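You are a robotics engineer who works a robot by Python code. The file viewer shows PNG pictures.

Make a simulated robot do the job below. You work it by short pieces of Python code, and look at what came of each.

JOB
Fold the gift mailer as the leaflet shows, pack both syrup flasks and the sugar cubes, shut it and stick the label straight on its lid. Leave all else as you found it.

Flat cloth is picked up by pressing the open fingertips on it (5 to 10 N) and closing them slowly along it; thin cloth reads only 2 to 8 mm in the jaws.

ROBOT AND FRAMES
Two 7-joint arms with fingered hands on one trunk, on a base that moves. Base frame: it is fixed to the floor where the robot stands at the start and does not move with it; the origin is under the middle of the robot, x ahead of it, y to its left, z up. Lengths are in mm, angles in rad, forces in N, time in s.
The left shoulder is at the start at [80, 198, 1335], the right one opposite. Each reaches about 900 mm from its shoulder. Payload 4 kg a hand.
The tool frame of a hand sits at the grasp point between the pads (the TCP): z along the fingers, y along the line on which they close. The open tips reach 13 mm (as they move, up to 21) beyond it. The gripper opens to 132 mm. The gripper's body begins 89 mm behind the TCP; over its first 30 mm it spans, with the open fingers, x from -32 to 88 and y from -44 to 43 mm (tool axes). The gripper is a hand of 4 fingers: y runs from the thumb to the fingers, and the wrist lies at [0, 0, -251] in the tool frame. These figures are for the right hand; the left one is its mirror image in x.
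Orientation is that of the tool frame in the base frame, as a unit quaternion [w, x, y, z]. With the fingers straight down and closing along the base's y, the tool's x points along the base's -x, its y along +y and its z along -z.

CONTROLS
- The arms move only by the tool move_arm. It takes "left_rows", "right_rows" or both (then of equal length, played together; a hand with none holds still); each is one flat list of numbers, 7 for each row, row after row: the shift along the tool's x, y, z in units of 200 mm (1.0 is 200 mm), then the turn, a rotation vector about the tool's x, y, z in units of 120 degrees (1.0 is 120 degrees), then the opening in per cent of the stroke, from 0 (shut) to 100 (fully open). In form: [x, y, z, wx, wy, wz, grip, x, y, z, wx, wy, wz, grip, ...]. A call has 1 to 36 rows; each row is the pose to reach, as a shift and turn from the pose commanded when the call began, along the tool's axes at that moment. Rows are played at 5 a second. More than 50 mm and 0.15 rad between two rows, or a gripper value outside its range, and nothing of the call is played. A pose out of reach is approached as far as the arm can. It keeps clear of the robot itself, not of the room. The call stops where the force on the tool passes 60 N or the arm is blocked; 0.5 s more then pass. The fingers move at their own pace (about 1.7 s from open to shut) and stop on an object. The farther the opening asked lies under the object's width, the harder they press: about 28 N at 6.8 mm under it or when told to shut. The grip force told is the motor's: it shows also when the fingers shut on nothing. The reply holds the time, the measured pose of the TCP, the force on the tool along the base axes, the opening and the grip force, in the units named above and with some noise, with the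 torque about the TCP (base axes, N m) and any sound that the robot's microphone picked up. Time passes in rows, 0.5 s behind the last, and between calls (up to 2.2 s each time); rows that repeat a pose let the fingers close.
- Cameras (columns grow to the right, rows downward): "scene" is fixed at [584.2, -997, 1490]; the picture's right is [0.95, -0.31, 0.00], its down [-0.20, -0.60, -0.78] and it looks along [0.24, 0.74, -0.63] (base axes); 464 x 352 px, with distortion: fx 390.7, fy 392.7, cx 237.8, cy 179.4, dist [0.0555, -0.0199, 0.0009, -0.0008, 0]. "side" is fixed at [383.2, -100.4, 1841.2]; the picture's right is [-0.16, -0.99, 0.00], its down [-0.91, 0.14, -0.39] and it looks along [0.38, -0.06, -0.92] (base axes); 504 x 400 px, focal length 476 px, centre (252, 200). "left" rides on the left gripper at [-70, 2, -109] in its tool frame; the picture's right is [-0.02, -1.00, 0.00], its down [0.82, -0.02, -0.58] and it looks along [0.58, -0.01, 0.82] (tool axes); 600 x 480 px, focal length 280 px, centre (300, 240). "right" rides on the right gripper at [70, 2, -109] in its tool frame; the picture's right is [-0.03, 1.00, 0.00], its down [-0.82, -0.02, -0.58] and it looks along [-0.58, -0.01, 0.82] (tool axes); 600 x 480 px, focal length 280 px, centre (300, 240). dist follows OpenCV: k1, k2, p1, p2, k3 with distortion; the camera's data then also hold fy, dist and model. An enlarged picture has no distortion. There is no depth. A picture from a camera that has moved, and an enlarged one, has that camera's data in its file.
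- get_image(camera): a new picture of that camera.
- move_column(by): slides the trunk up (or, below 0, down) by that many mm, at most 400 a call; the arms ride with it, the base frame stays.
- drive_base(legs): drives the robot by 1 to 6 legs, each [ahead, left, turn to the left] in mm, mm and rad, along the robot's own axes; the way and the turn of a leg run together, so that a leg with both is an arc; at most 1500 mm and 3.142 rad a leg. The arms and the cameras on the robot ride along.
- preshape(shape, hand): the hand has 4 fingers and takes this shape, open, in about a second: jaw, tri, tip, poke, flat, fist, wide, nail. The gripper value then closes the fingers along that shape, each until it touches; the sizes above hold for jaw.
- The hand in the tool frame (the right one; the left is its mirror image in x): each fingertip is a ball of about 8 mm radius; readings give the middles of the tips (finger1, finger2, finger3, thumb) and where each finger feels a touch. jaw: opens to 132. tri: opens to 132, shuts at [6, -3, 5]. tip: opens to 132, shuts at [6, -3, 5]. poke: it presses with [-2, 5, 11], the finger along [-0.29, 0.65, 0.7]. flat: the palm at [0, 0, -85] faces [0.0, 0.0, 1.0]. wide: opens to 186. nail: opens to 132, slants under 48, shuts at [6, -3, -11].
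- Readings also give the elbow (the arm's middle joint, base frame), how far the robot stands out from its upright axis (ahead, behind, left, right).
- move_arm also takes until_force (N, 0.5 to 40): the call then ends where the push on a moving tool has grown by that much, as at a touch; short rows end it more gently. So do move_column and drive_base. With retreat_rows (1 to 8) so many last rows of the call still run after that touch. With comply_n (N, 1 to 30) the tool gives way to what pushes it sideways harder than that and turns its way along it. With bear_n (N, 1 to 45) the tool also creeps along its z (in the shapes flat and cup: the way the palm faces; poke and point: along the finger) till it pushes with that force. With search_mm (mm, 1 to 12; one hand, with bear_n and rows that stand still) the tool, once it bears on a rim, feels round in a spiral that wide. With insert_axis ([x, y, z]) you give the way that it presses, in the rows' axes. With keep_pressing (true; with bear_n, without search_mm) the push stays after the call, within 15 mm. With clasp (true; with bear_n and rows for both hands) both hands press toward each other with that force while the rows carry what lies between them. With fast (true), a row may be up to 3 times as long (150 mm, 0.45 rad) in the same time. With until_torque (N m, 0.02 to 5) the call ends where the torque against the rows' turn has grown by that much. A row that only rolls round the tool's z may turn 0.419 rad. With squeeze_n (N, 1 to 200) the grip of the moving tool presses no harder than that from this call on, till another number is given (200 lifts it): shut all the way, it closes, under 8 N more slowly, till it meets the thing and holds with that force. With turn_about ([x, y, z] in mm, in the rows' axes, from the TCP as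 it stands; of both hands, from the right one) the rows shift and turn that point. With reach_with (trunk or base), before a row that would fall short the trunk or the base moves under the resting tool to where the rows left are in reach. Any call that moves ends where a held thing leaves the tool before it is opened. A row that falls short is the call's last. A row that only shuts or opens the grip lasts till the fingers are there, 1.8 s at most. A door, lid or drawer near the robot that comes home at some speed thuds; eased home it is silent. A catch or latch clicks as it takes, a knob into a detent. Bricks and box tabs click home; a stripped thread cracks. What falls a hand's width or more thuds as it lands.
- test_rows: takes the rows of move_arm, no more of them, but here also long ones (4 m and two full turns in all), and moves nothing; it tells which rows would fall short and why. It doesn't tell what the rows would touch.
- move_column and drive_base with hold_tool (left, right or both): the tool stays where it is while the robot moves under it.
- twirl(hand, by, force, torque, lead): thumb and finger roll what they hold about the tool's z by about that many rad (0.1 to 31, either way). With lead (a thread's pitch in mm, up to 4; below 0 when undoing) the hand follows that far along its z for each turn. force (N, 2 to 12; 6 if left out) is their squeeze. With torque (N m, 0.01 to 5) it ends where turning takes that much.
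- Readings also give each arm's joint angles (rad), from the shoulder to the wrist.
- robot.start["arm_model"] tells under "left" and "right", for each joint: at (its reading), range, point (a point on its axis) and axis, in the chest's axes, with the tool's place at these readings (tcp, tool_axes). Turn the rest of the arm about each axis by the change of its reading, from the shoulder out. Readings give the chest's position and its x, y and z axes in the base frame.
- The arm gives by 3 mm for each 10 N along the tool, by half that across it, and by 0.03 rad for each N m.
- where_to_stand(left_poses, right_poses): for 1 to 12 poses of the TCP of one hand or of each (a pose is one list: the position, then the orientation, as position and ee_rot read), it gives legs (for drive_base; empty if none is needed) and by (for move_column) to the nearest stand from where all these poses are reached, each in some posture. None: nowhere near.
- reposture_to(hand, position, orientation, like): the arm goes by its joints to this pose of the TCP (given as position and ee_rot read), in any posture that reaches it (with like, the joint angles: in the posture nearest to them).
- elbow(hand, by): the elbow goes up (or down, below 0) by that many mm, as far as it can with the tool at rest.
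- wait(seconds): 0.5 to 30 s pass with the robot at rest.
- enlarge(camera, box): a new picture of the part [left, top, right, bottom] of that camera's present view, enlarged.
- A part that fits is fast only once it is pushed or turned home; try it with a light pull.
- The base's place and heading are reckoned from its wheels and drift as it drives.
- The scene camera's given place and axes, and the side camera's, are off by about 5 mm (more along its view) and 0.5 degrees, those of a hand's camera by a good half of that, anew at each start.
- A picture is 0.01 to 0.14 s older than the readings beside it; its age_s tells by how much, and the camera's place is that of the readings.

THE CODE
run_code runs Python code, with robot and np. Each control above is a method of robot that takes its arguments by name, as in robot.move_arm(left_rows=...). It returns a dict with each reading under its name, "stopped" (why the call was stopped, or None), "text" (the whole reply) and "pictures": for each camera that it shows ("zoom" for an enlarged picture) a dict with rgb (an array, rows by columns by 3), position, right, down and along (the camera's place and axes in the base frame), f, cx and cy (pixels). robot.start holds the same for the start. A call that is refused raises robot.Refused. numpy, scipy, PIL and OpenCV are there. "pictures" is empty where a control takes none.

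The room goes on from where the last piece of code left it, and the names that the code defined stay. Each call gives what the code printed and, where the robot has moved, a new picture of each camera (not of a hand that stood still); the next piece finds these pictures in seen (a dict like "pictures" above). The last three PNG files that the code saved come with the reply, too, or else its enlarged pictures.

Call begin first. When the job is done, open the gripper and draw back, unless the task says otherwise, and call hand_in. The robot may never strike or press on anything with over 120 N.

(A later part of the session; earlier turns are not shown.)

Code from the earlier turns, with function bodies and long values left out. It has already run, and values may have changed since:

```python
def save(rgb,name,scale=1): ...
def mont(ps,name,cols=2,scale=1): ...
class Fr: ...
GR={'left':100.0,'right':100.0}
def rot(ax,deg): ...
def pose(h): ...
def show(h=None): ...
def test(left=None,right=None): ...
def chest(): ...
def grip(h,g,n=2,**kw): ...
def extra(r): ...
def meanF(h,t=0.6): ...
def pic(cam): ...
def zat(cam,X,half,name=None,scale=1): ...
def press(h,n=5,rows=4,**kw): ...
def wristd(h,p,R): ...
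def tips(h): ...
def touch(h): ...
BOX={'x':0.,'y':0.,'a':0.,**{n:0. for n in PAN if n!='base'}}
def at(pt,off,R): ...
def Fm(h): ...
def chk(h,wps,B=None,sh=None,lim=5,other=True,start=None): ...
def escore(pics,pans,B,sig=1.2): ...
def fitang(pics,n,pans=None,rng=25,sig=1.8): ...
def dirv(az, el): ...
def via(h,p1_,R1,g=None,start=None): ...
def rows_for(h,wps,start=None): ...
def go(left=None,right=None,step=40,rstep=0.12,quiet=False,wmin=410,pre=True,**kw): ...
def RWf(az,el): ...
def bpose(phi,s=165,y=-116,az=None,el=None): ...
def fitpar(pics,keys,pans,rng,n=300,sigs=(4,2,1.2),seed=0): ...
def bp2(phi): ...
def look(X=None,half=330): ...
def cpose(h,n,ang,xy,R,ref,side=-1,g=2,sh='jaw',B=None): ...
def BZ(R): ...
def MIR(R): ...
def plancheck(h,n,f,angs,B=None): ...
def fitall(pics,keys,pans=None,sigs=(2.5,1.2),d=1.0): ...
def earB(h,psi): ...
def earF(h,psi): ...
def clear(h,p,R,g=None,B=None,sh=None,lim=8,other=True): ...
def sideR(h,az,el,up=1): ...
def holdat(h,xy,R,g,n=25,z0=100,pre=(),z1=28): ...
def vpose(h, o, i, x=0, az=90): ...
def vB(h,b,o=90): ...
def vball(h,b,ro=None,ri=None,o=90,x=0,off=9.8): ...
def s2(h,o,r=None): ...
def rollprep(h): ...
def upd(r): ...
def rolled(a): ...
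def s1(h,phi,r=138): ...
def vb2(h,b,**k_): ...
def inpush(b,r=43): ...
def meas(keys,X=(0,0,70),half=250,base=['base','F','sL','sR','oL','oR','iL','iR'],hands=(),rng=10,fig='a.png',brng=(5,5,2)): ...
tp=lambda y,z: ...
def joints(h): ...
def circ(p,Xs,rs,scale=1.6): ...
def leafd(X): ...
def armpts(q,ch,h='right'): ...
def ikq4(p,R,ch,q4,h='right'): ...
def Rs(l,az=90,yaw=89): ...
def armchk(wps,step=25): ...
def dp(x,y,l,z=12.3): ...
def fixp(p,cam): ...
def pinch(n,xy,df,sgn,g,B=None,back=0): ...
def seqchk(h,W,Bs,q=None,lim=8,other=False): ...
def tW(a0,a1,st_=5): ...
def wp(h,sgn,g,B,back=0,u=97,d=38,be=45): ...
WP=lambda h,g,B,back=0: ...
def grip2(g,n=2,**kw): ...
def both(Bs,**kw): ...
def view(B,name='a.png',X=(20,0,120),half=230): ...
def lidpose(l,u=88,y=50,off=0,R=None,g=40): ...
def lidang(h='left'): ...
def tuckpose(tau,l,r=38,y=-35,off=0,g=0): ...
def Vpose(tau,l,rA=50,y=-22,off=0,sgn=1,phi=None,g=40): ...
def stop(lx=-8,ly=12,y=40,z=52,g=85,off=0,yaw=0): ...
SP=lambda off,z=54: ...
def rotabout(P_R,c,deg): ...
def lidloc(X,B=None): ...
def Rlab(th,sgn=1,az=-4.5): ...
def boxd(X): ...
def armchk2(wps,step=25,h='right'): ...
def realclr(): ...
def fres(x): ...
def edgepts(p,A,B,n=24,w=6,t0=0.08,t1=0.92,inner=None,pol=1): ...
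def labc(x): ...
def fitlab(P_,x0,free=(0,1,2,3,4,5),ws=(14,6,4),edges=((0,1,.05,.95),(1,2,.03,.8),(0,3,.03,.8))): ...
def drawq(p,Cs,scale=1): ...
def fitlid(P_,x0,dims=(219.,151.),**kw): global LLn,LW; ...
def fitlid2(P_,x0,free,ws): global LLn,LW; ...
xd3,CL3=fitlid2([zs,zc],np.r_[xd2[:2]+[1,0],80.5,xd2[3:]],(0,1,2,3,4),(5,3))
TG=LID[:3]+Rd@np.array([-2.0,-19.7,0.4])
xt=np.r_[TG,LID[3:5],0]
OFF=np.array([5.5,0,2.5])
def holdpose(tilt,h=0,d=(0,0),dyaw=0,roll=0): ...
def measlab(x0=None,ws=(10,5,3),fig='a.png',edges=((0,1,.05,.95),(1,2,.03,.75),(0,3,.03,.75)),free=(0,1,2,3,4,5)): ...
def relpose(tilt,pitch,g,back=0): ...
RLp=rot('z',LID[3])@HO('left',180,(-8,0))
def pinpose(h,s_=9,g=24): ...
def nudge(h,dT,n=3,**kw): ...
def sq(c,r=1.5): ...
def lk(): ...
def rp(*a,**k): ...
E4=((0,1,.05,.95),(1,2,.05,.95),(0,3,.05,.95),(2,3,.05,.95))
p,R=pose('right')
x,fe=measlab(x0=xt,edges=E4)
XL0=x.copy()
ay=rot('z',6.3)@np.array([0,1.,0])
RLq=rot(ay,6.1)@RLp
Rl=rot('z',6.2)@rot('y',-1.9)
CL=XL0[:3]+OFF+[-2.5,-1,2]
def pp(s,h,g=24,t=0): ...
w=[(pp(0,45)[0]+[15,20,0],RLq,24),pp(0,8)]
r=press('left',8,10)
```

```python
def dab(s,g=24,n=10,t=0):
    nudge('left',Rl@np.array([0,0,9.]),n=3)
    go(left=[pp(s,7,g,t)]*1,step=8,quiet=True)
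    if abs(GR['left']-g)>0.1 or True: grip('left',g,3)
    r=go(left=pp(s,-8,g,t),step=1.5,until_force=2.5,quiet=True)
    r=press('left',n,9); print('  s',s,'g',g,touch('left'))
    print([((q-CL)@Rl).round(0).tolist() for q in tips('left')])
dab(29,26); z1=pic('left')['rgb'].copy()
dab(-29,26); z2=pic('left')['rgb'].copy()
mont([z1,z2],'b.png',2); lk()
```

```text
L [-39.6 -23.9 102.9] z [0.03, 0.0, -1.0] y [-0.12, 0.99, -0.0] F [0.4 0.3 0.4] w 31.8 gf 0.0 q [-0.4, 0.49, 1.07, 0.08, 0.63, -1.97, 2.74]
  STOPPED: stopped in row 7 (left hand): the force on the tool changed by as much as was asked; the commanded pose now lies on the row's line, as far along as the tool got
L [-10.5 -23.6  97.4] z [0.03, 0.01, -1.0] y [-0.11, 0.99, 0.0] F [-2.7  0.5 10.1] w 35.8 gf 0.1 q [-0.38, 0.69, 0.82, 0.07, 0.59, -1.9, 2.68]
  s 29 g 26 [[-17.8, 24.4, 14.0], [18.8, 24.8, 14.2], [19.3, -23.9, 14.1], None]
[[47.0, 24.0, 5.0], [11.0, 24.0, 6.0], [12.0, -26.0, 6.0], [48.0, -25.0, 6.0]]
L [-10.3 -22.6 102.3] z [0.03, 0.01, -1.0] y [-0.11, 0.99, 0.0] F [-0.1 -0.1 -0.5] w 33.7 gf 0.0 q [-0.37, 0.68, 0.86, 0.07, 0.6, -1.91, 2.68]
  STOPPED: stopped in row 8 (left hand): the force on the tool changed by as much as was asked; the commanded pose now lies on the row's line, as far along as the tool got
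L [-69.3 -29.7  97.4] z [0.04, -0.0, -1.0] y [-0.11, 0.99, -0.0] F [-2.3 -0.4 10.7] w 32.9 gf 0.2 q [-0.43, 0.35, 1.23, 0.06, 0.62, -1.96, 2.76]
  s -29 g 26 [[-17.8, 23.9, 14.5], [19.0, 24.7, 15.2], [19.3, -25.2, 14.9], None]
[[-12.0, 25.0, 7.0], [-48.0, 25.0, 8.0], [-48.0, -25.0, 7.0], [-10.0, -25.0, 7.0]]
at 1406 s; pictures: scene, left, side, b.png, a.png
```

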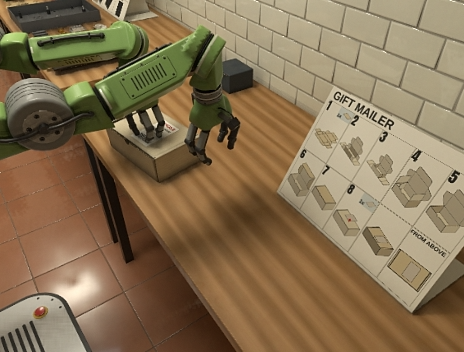

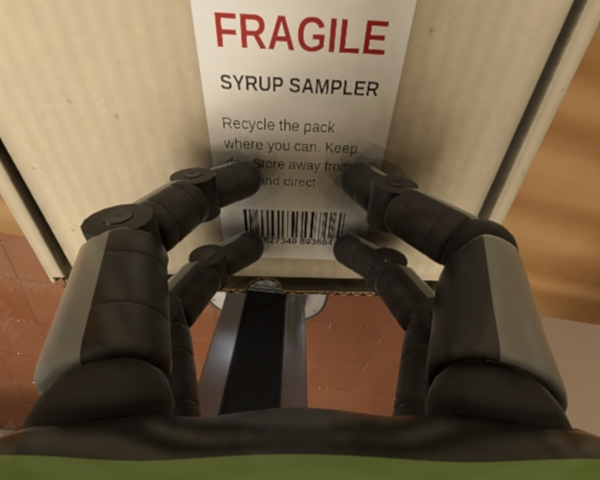

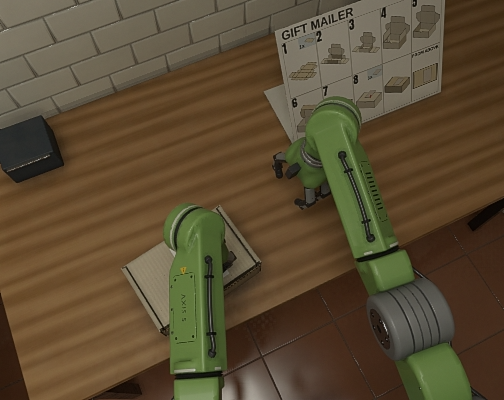

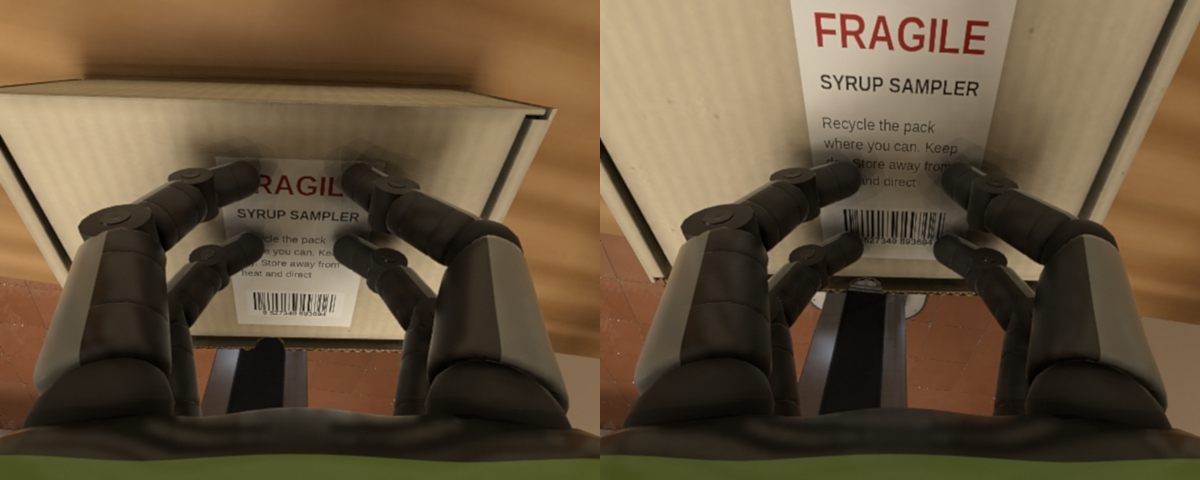

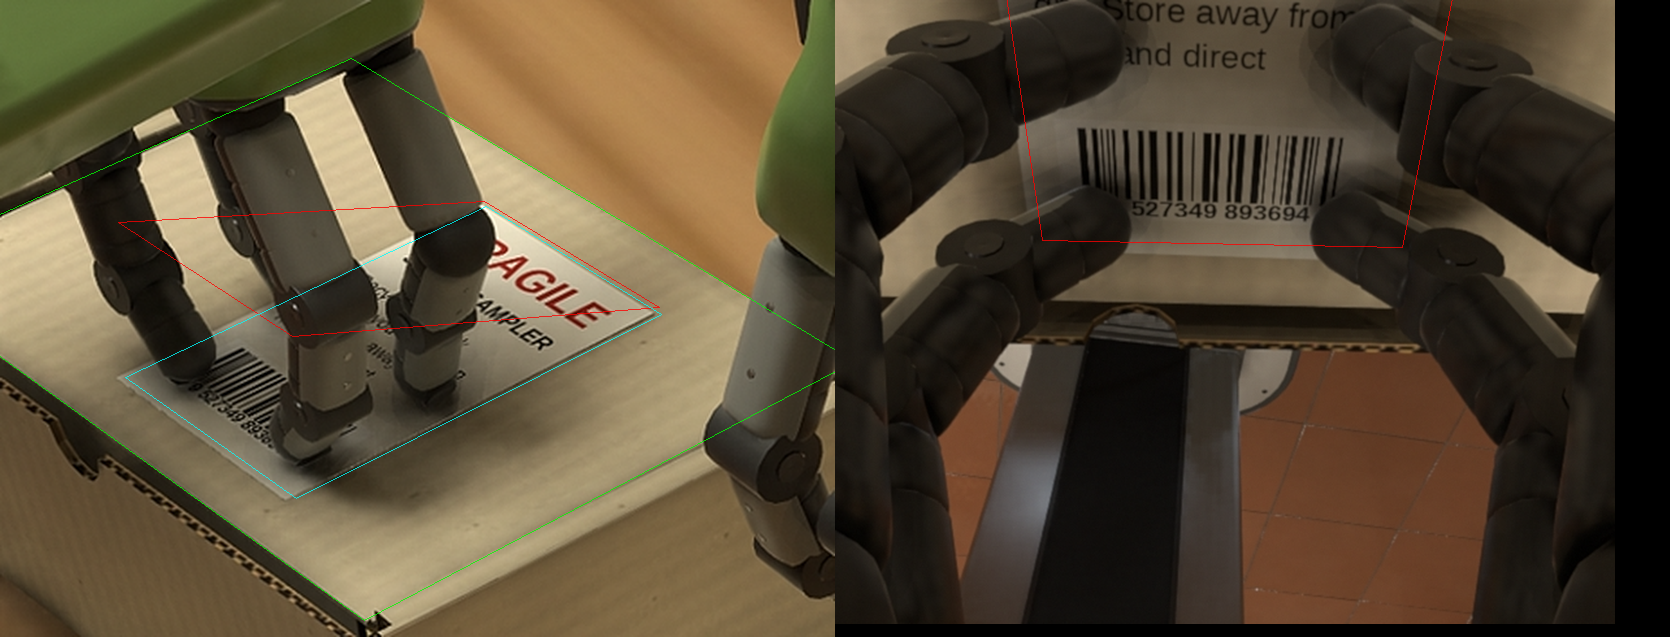

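```python
dab(-22,3); dab(0,3); dab(28,3); dab(28,3,t=-30); z1=pic('left')['rgb'].copy()
save(z1,'b.png'); lk()
```

```text
L [-68.9 -30.8 101.8] z [0.03, 0.0, -1.0] y [-0.11, 0.99, -0.0] F [ 0.2 -0.6 -0.3] w 32.8 gf 0.0 q [-0.43, 0.34, 1.26, 0.06, 0.63, -1.98, 2.77]
  STOPPED: stopped in row 7 (left hand): the force on the tool changed by as much as was asked; the commanded pose now lies on the row's line, as far along as the tool got
L [-59.5 -27.9  96.3] z [0.04, 0.0, -1.0] y [-0.12, 0.99, -0.0] F [-2.   0.5 10.2] w 3.9 gf 0.1 q [-0.42, 0.38, 1.2, 0.06, 0.62, -1.95, 2.75]
  s -22 g 3 [[-17.1, 8.8, 14.3], [20.8, 8.9, 14.1], [19.9, -7.3, 14.4], [-21.7, -10.9, 14.4]]
[[-2.0, 11.0, 6.0], [-38.0, 10.0, 6.0], [-37.0, -9.0, 6.0], [-1.0, -8.0, 6.0]]
L [-60.8 -28.2  98.8] z [0.04, 0.01, -1.0] y [-0.12, 0.99, 0.0] F [ 0.5  0.1 -0.1] w 4.7 gf 0.1 q [-0.42, 0.38, 1.21, 0.05, 0.62, -1.96, 2.76]
  STOPPED: stopped in row 9 (left hand): the force on the tool changed by as much as was asked; the commanded pose now lies on the row's line, as far along as the tool got
L [-40.8 -26.2  98.1] z [0.03, 0.01, -1.0] y [-0.12, 0.99, 0.0] F [-1.7  0.5 10. ] w 4.4 gf 0.0 q [-0.4, 0.5, 1.07, 0.04, 0.6, -1.92, 2.72]
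  s 0 g 3 [[-18.3, 8.7, 14.0], [18.9, 9.1, 14.0], [19.5, -7.4, 14.2], [-14.8, -12.0, 13.9]]
[[17.0, 10.0, 7.0], [-20.0, 10.0, 8.0], [-19.0, -10.0, 7.0], [18.0, -9.0, 8.0]]
L [-41.2 -25.3  98.9] z [0.03, 0.01, -1.0] y [-0.12, 0.99, 0.01] F [-0.8 -0.2 -0.8] w 3.9 gf 0.1 q [-0.4, 0.49, 1.09, 0.03, 0.61, -1.94, 2.73]
  STOPPED: stopped in row 9 (left hand): the force on the tool changed by as much as was asked; the commanded pose now lies on the row's line, as far along as the tool got
L [-12.7 -23.7  99.5] z [0.04, 0.0, -1.0] y [-0.11, 0.99, -0.0] F [-1.7  1.1 10.6] w 3.3 gf 0.0 q [-0.38, 0.68, 0.87, 0.03, 0.58, -1.87, 2.67]
  s 28 g 3 [None, [20.1, 8.1, 14.3], [20.2, -7.9, 14.6], None]
[[45.0, 10.0, 8.0], [9.0, 9.0, 8.0], [9.0, -10.0, 8.0], [46.0, -9.0, 8.0]]
L [-12.5 -23.8 102.3] z [0.04, 0.0, -1.0] y [-0.11, 0.99, -0.0] F [-0.1  0.1  0.2] w 3.7 gf 0.1 q [-0.38, 0.66, 0.9, 0.02, 0.58, -1.88, 2.68]
  STOPPED: stopped in row 8 (left hand): the force on the tool changed by as much as was asked; the commanded pose now lies on the row's line, as far along as the tool got
L [ -7.3 -51.9  98.9] z [0.03, 0.01, -1.0] y [-0.12, 0.99, 0.0] F [-3.7  0.8 10.8] w 4.0 gf 0.1 q [-0.42, 0.82, 0.69, 0.03, 0.55, -1.83, 2.7]
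  s 28 g 3 [[-16.2, 8.4, 13.5], [20.8, 7.4, 14.2], [20.0, -8.1, 13.4], None]
[[47.0, -19.0, 8.0], [11.0, -19.0, 8.0], [12.0, -38.0, 7.0], [48.0, -39.0, 7.0]]
at 1434 s; pictures: scene, left, side, b.png, a.png
```

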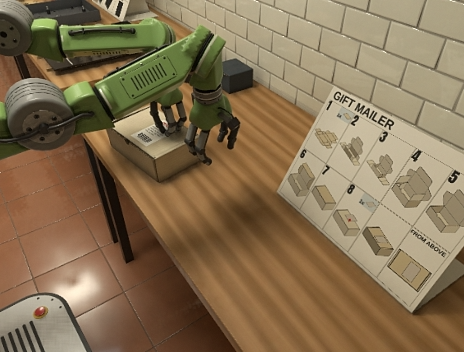

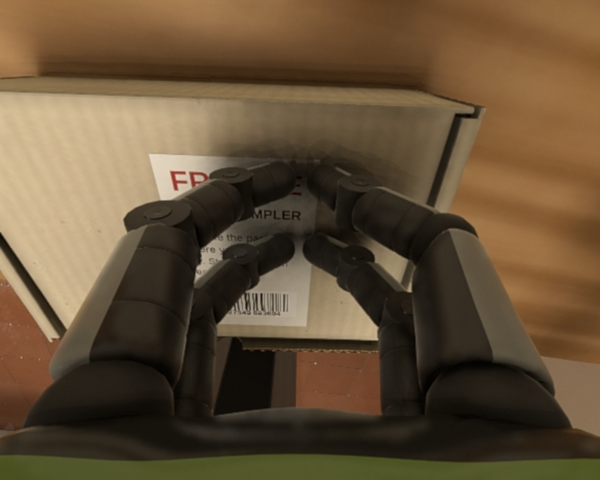

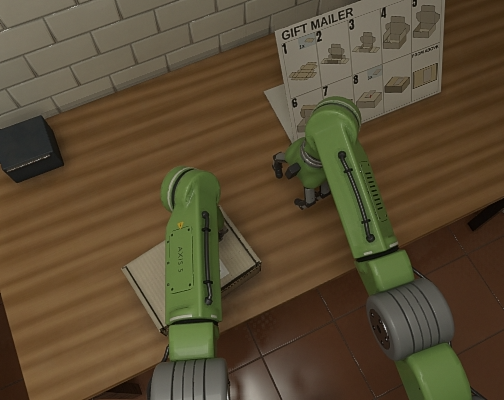

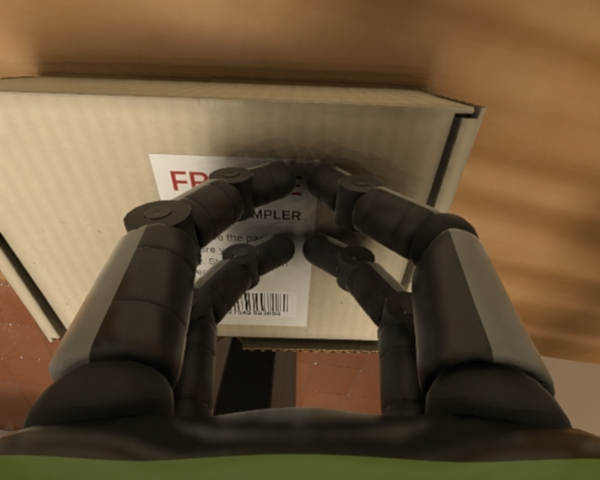

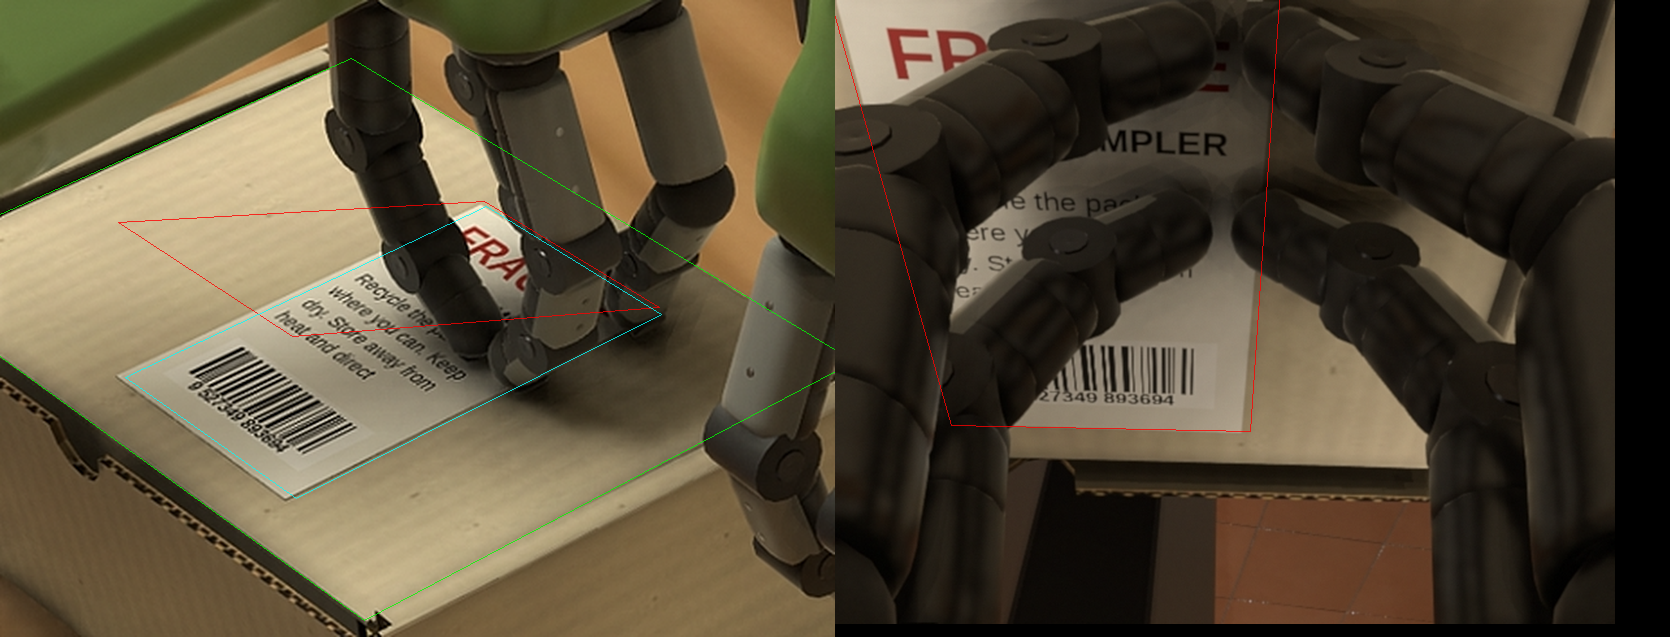

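```python
nudge('left',Rl@np.array([0,0,16.]),n=4)
go(left=pp(0,10,3),step=8,quiet=True); grip('left',28,5)
r=go(left=pp(0,-8,28),step=1.5,until_force=2.0,quiet=True)
r=press('left',3,8); print(touch('left')); F0=meanF('left'); print(F0)
za=zat('scene',TG+[0,0,10],110); la=pic('left')['rgb'].copy()
for k in range(4):
    p,R=pose('left'); d=R.T@(Rl@np.array([1.25,-0.3,0]))/200
    r=upd(robot.move_arm(left_rows=(list(d)+[0,0,0,GR['left']])*4,bear_n=3,keep_pressing=True)); extra(r); show('left'); print('   ',Fm('left'),[t is not None for t in (touch('left') or [])])
zb=zat('scene',TG+[0,0,10],110); lb=pic('left')['rgb'].copy()
mont([drawq(za,[labc(XL0),CL3],1.8),drawq(zb,[labc(XL0),CL3],1.8)],'a.png',2); mont([la,lb],'b.png',2)
```

```text
L [ -8.6 -52.2 108.6] z [0.04, 0.01, -1.0] y [-0.11, 0.99, 0.0] F [ 0.5 -0.5 -0.6] w 3.9 gf 0.0 q [-0.42, 0.8, 0.76, 0.02, 0.57, -1.86, 2.71]
  STOPPED: stopped in row 9 (left hand): the force on the tool changed by as much as was asked; the commanded pose now lies on the row's line, as far along as the tool got
L [-40.7 -27.8  98. ] z [0.03, -0.0, -1.0] y [-0.11, 0.99, -0.01] F [ 0.4 -0.1  2.5] w 37.1 gf 0.2 q [-0.4, 0.5, 1.08, 0.03, 0.61, -1.92, 2.72]
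[None, [18.2, 26.1, 13.7], None, None]
[-0.2 -0.2  2.9]
L [-37.9 -27.8  98.2] z [0.03, 0.0, -1.0] y [-0.12, 0.99, -0.0] F [-0.2  0.1  3.5] w 37.2 gf 0.1 q [-0.4, 0.52, 1.07, 0.03, 0.61, -1.92, 2.72]
    [-1.1  0.5  3. ] [True, True, True, False]
L [-37.8 -27.2  97.9] z [0.03, 0.0, -1.0] y [-0.12, 0.99, -0.0] F [-0.9  0.3  3.3] w 37.1 gf 0.0 q [-0.4, 0.52, 1.06, 0.03, 0.61, -1.92, 2.72]
    [-1.2  0.2  2.6] [True, False, False, False]
L [-35.8 -28.2  97.4] z [0.03, 0.0, -1.0] y [-0.12, 0.99, -0.0] F [ 0.  -0.2  1.8] w 37.1 gf 0.1 q [-0.4, 0.53, 1.05, 0.02, 0.6, -1.92, 2.71]
    [-0.3  0.3  2.2] [False, True, False, False]
L [-35.6 -27.6  98.2] z [0.03, 0.0, -1.0] y [-0.12, 0.99, -0.0] F [-0.4  1.4  3. ] w 37.2 gf 0.1 q [-0.4, 0.54, 1.04, 0.02, 0.6, -1.91, 2.71]
    [-0.8  0.1  2.9] [True, True, False, False]
at 1448 s; pictures: scene, left, side, a.png, b.png
```

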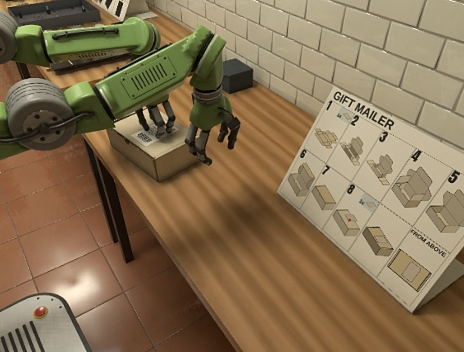

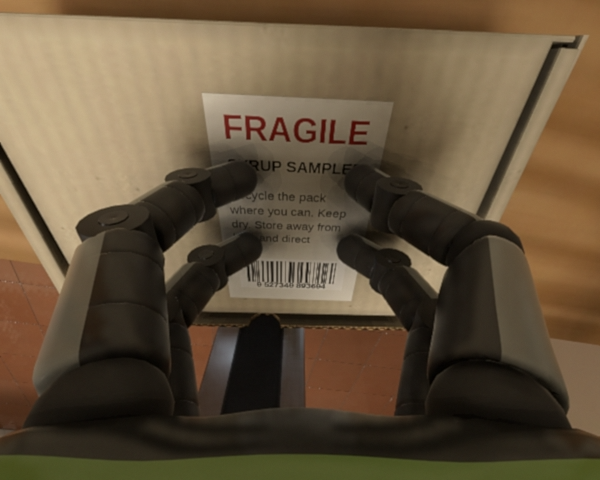

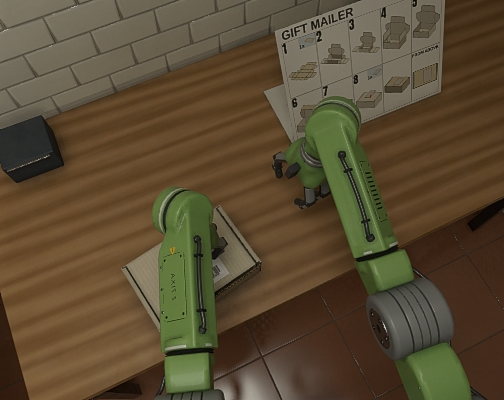

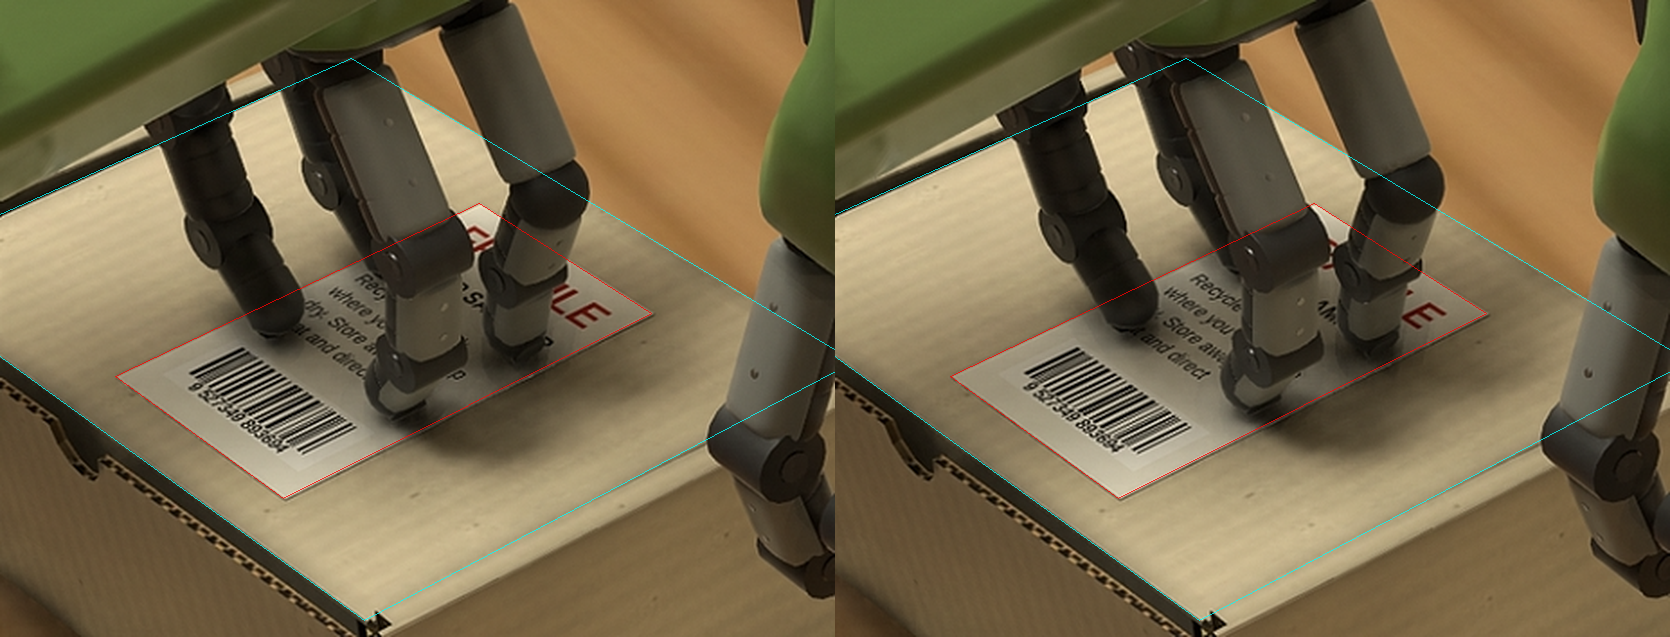

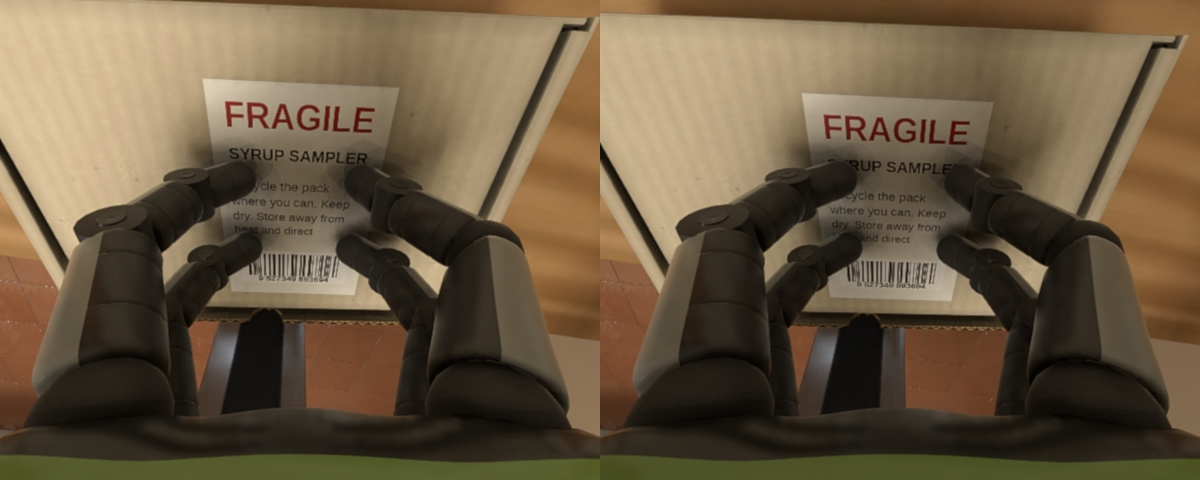

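```python
nudge('left',Rl@np.array([0,0,20.]),n=4)
ax_=Rl@np.array([1.,0,0])
Rr=rot(ax_,4)@RLq   # left pair higher
g_=72; half=1.32*g_/2+8
def pr(h): return (at(CL+Rl@np.array([-5,0,h+8.]),(0,-half,5),Rr),Rr,g_)
P_,R_,_=pr(0); print([(( P_+R_@np.array([0,s_*half,5])-CL)@Rl).round(1) for s_ in (1,-1)])
go(left=(pose('left')[0]+[0,20,8],RLq,g_),step=6); grip('left',g_,4)
go(left=pr(10),step=8)
r=go(left=pr(-8),step=1.5,until_force=1.5,quiet=True)
r=press('left',2.5,8); print(touch('left')); F0=meanF('left'); print(F0)
print([((q-CL)@Rl).round(0).tolist() for q in tips('left')])
za=zat('scene',TG+[0,0,10],110); la=pic('left')['rgb'].copy()
mont([drawq(za,[labc(XL0),CL3],1.8),la],'a.png',2)
```

```text
L [-35.6 -26.4 116.9] z [0.03, 0.0, -1.0] y [-0.12, 0.99, -0.0] F [1.  0.5 0.7] w 37.3 gf 0.1 q [-0.4, 0.53, 1.09, 0.02, 0.63, -1.96, 2.74]
[array([ -5.7, 110.8,  15.8]), array([-5., -0.,  8.])]
L [-35.5  -7.9 125.6] z [0.03, 0.0, -1.0] y [-0.12, 0.99, -0.0] F [-0.2  0.6 -1.1] w 86.1 gf 0.1 q [-0.37, 0.49, 1.16, 0.02, 0.65, -2.0, 2.73]
L [-52.2  27.7 111.4] z [0.02, 0.07, -1.0] y [-0.11, 0.99, 0.07] F [-1.  -0.2 -0.1] w 93.6 gf 0.0 q [-0.34, 0.36, 1.27, 0.02, 0.61, -2.04, 2.72]
  STOPPED: stopped in row 10 (left hand): the force on the tool changed by as much as was asked; the commanded pose now lies on the row's line, as far along as the tool got
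L [-51.4  28.3 101. ] z [0.03, 0.07, -1.0] y [-0.12, 0.99, 0.06] F [ 0.3 -0.3  2.3] w 95.0 gf 0.0 q [-0.34, 0.35, 1.26, 0.04, 0.59, -2.0, 2.71]
[None, None, [20.8, -59.2, 14.1], None]
[ 0.5 -0.1  2.7]
[[12.0, 110.0, 13.0], [-24.0, 110.0, 14.0], [-23.0, -1.0, 6.0], [14.0, 1.0, 8.0]]
at 1458 s; pictures: scene, left, side, a.png
```

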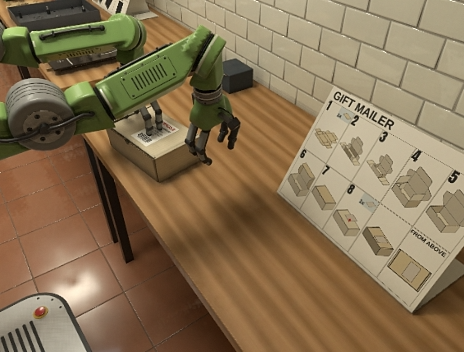

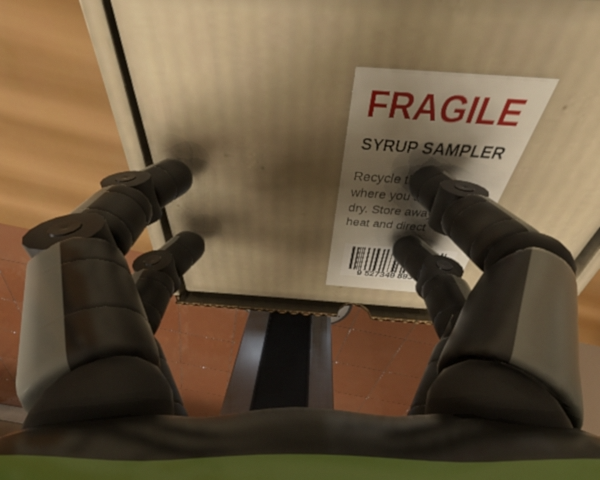

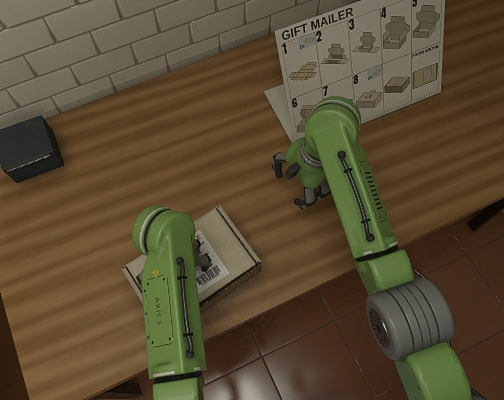

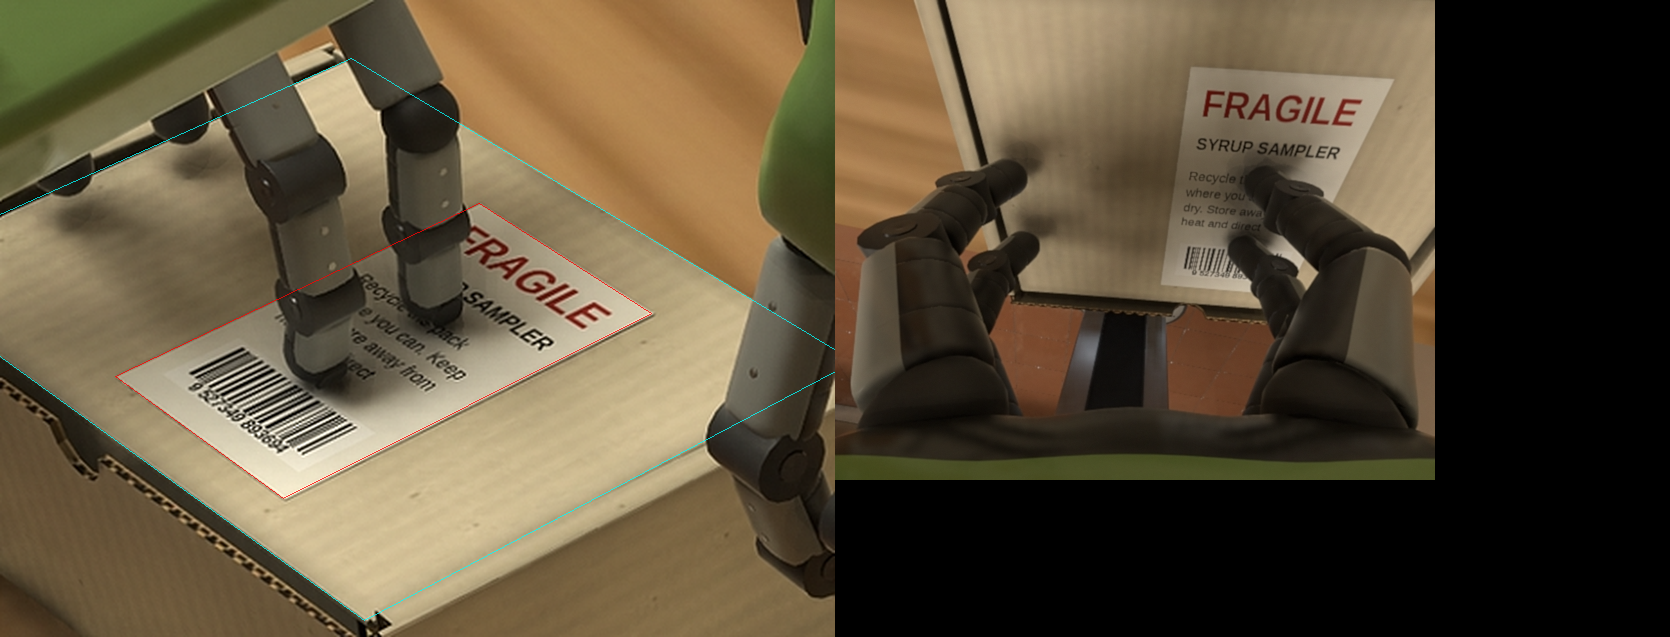

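```python
for k in range(4):
    p,R=pose('left'); d=R.T@(Rl@np.array([1.25,-0.2,0]))/200
    r=upd(robot.move_arm(left_rows=(list(d)+[0,0,0,GR['left']])*5,bear_n=2.5,keep_pressing=True)); extra(r); show('left'); print('   ',Fm('left'),[t is not None for t in (touch('left') or [])])
zb=zat('scene',TG+[0,0,10],110); lb=pic('left')['rgb'].copy()
mont([drawq(za,[labc(XL0),CL3],1.8),drawq(zb,[labc(XL0),CL3],1.8)],'a.png',2); mont([la,lb],'b.png',2)
```

```text
L [-50.6  29.  101. ] z [0.03, 0.07, -1.0] y [-0.12, 0.99, 0.07] F [-0.9 -0.   2.3] w 95.1 gf 0.1 q [-0.34, 0.35, 1.25, 0.04, 0.59, -2.0, 2.7]
    [-0.7 -0.5  2.3] [False, False, True, False]
L [-50.   28.5 101.8] z [0.03, 0.07, -1.0] y [-0.12, 0.99, 0.07] F [-1.6  0.2  3.6] w 95.5 gf 0.0 q [-0.34, 0.36, 1.24, 0.04, 0.59, -2.0, 2.7]
    [-1.  -0.1  2.4] [False, False, True, False]
L [-48.1  27.9 100.8] z [0.03, 0.07, -1.0] y [-0.12, 0.99, 0.07] F [0.7 0.1 3.3] w 95.3 gf 0.1 q [-0.34, 0.37, 1.24, 0.04, 0.58, -2.0, 2.7]
    [0.2 0.2 2.4] [False, False, True, False]
L [-47.2  28.5 100.6] z [0.03, 0.07, -1.0] y [-0.12, 0.99, 0.07] F [-0.2  0.1  0.8] w 94.9 gf 0.1 q [-0.34, 0.38, 1.22, 0.04, 0.58, -2.0, 2.7]
    [-0.5  0.3  1.6] [False, False, True, False]
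at 1463 s; pictures: scene, left, side, a.png, b.png
```

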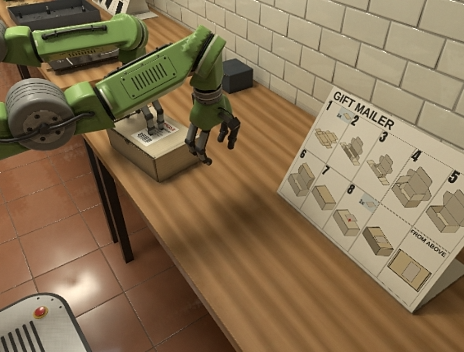

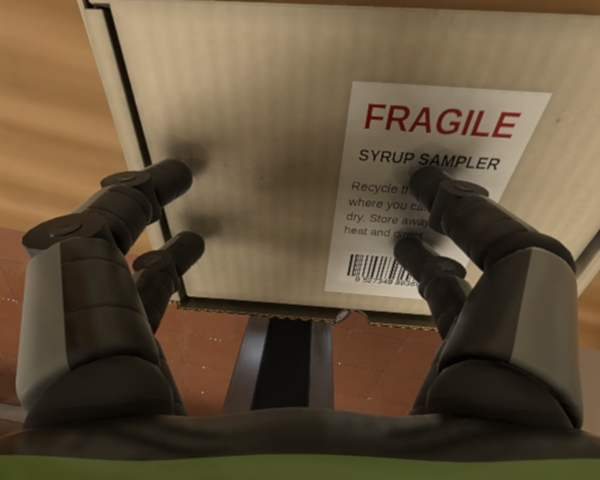

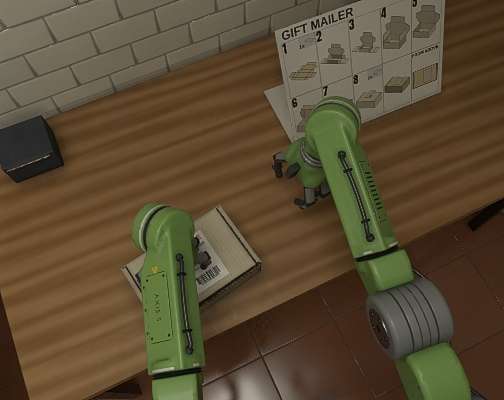

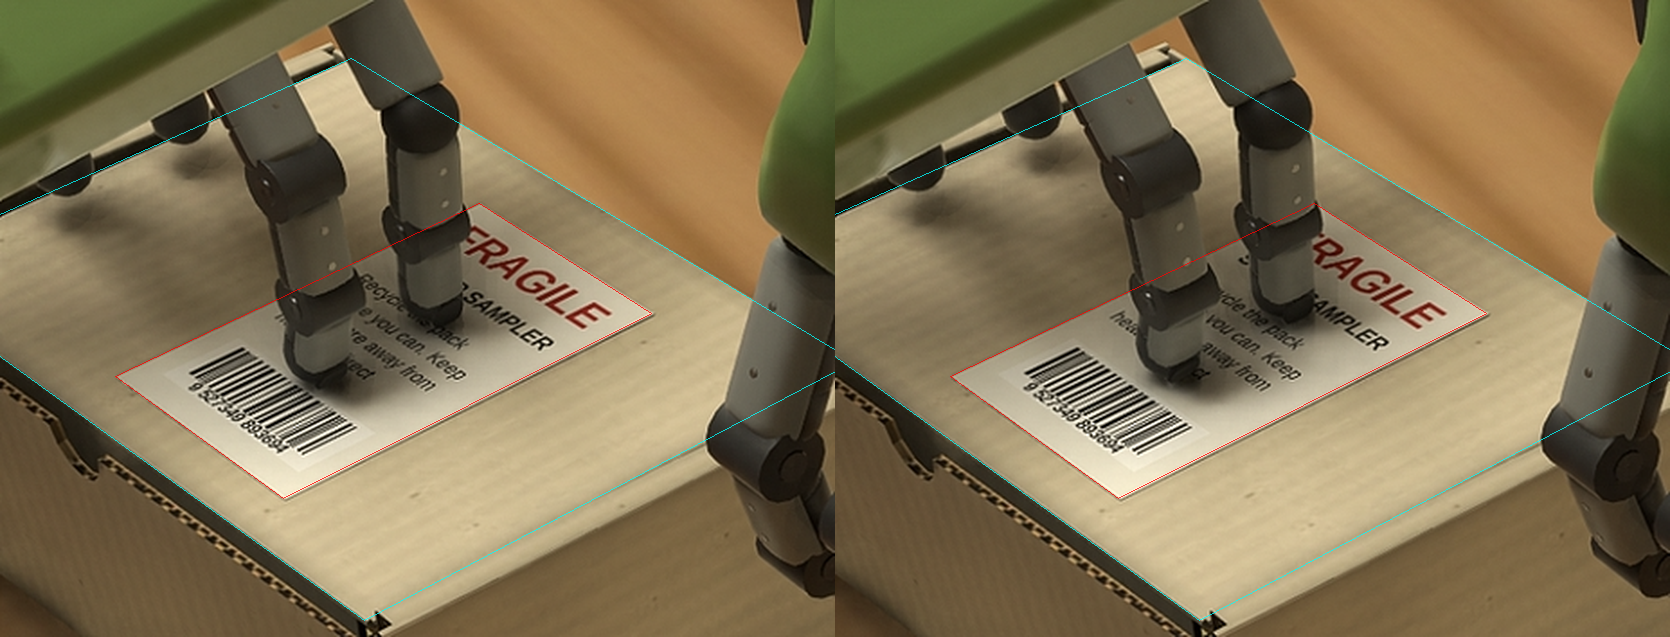

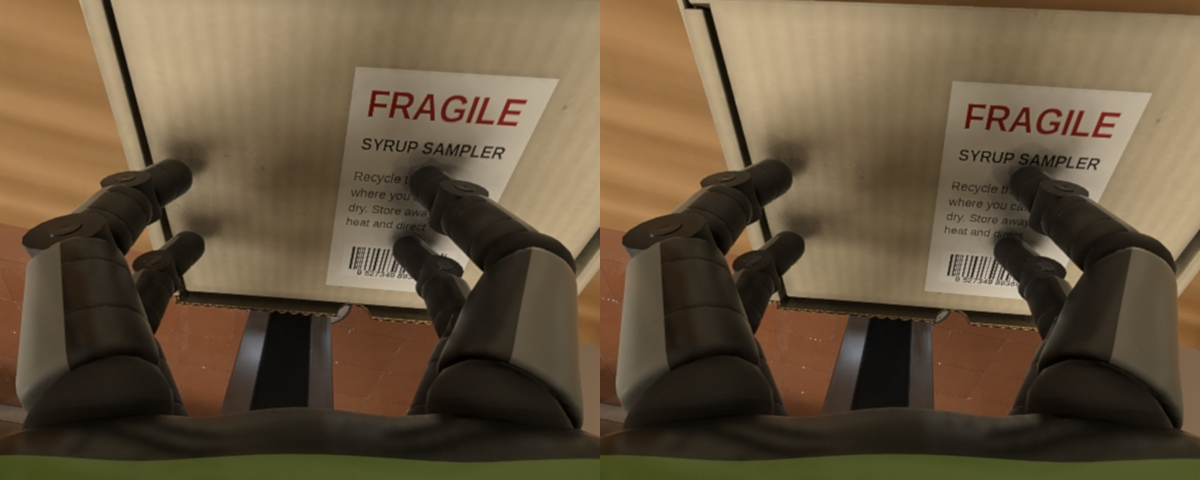

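```python
nudge('left',[0,0,30],n=5)
w=[((-45,120,150),RLq,72),((-70,260,150),RLq,72)]
print(chk('left',w,BOX,lim=8,other=True)); go(left=w,step=22)
Rr0=np.array([[0,-1,0],[-1,0,0],[0,0,-1.]]).T
RT=rot('z',6.3)@rot('y',-17)@Rr0; CR=XL0[:3]+OFF
def pt(h,s=-5): return (at(CR+Rl@np.array([s,0,h+8.]),(0,-74,5),RT),RT,100)
w=[((-70,-230,165),RT,100),(pt(65)[0],RT,100),pt(12)]
print([a[0].round() for a in w]); print(chk('right',w+[pt(0)],BOX,lim=12,other=True)); test(right=w+[pt(0)]); armchk2(w+[pt(0)])
```

```text
L [-46.7  29.5 130.8] z [0.03, 0.08, -1.0] y [-0.12, 0.99, 0.07] F [-0.3  0.2  0.1] w 96.1 gf 0.0 q [-0.34, 0.39, 1.29, 0.02, 0.62, -2.08, 2.74]
True
L [-70.4 259.2 149.9] z [0.03, 0.01, -1.0] y [-0.11, 0.99, 0.0] F [-0.4 -0.3 -0.3] w 96.1 gf 0.2 q [0.14, 0.09, 1.61, 0.07, 0.76, -2.17, 2.32]
Traceback (most recent call last):
  File "code233", line 8, in <module>
    print([a[0].round() for a in w]); print(chk('right',w+[pt(0)],BOX,lim=12,other=True)); test(right=w+[pt(0)]); armchk2(w+[pt(0)])
           ^^^^^^^^^^
AttributeError: 'tuple' object has no attribute 'round'. Did you mean: 'count'?
at 1468 s; pictures: scene, left, side
```

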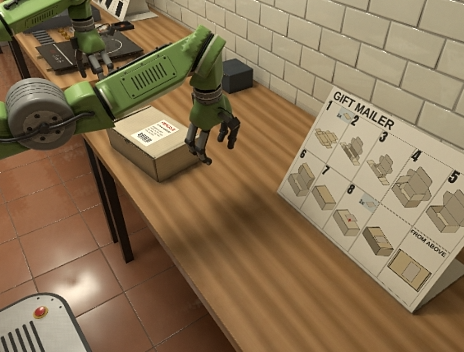

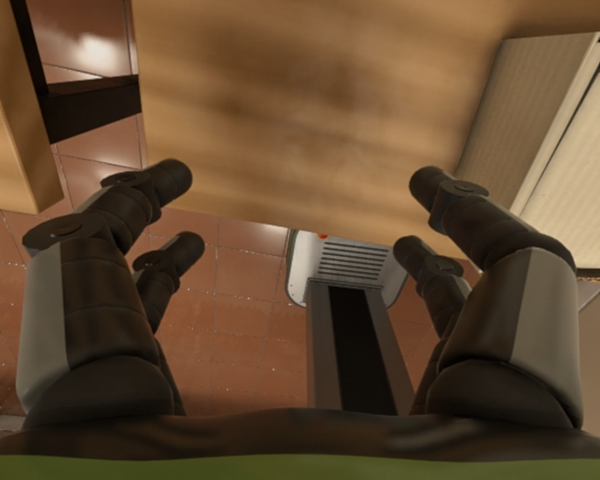

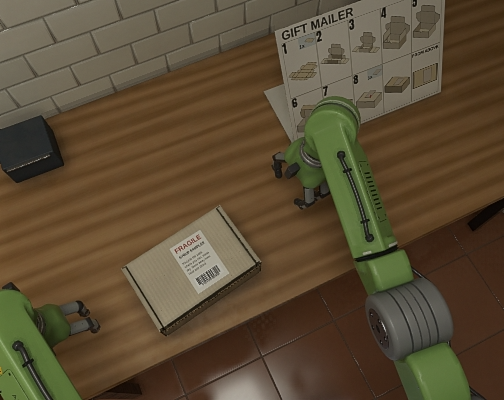

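```python
x,fe=measlab(x0=xt,edges=E4)
w=[(np.array([-70,-220,150.]),RT,100),(pt(60)[0],RT,100),pt(12)]
print([a[0].round() for a in w],[round(wristd('right',a,b)) for a,b,c in w]); print(chk('right',w+[pt(0)],BOX,lim=12,other=True)); test(right=w+[pt(0)]); armchk2(w+[pt(0)])
```

```text
label [-42.3 -25.2  81.3   6.   -1.9   0. ] rms 0.24 192
far corners in lid frame [[-1.7, 38.1, 1.3], [-2.5, -37.2, 1.3]] mid [-2.1  0.4  1.3] dyaw -0.62 centre [-2.1  1.   0.9]
[array([ -70., -220.,  150.]), array([-116.,  -34.,  135.]), array([-114.,  -34.,   87.])] [431, 495, 512]
  seg 3 {'lid': (1, 'dist-', 1.0)} wd 516
False
every row is in reach
right fingertips at the last pose, as now bent (base frame): [[579.0, -95.0, 857.0], [564.0, -62.0, 857.0], [623.0, -34.0, 878.0], [639.0, -66.0, 877.0]]
ikerr 0.0 margin 0.42 wd 414..507 box arm 180 hand -4 table arm 169 hand 40 q6min 2.07 [-0.4 -0.2  1.   1.1  0.6 -2.1 -2.2]
at 1468 s; pictures: scene, side, a.png
```

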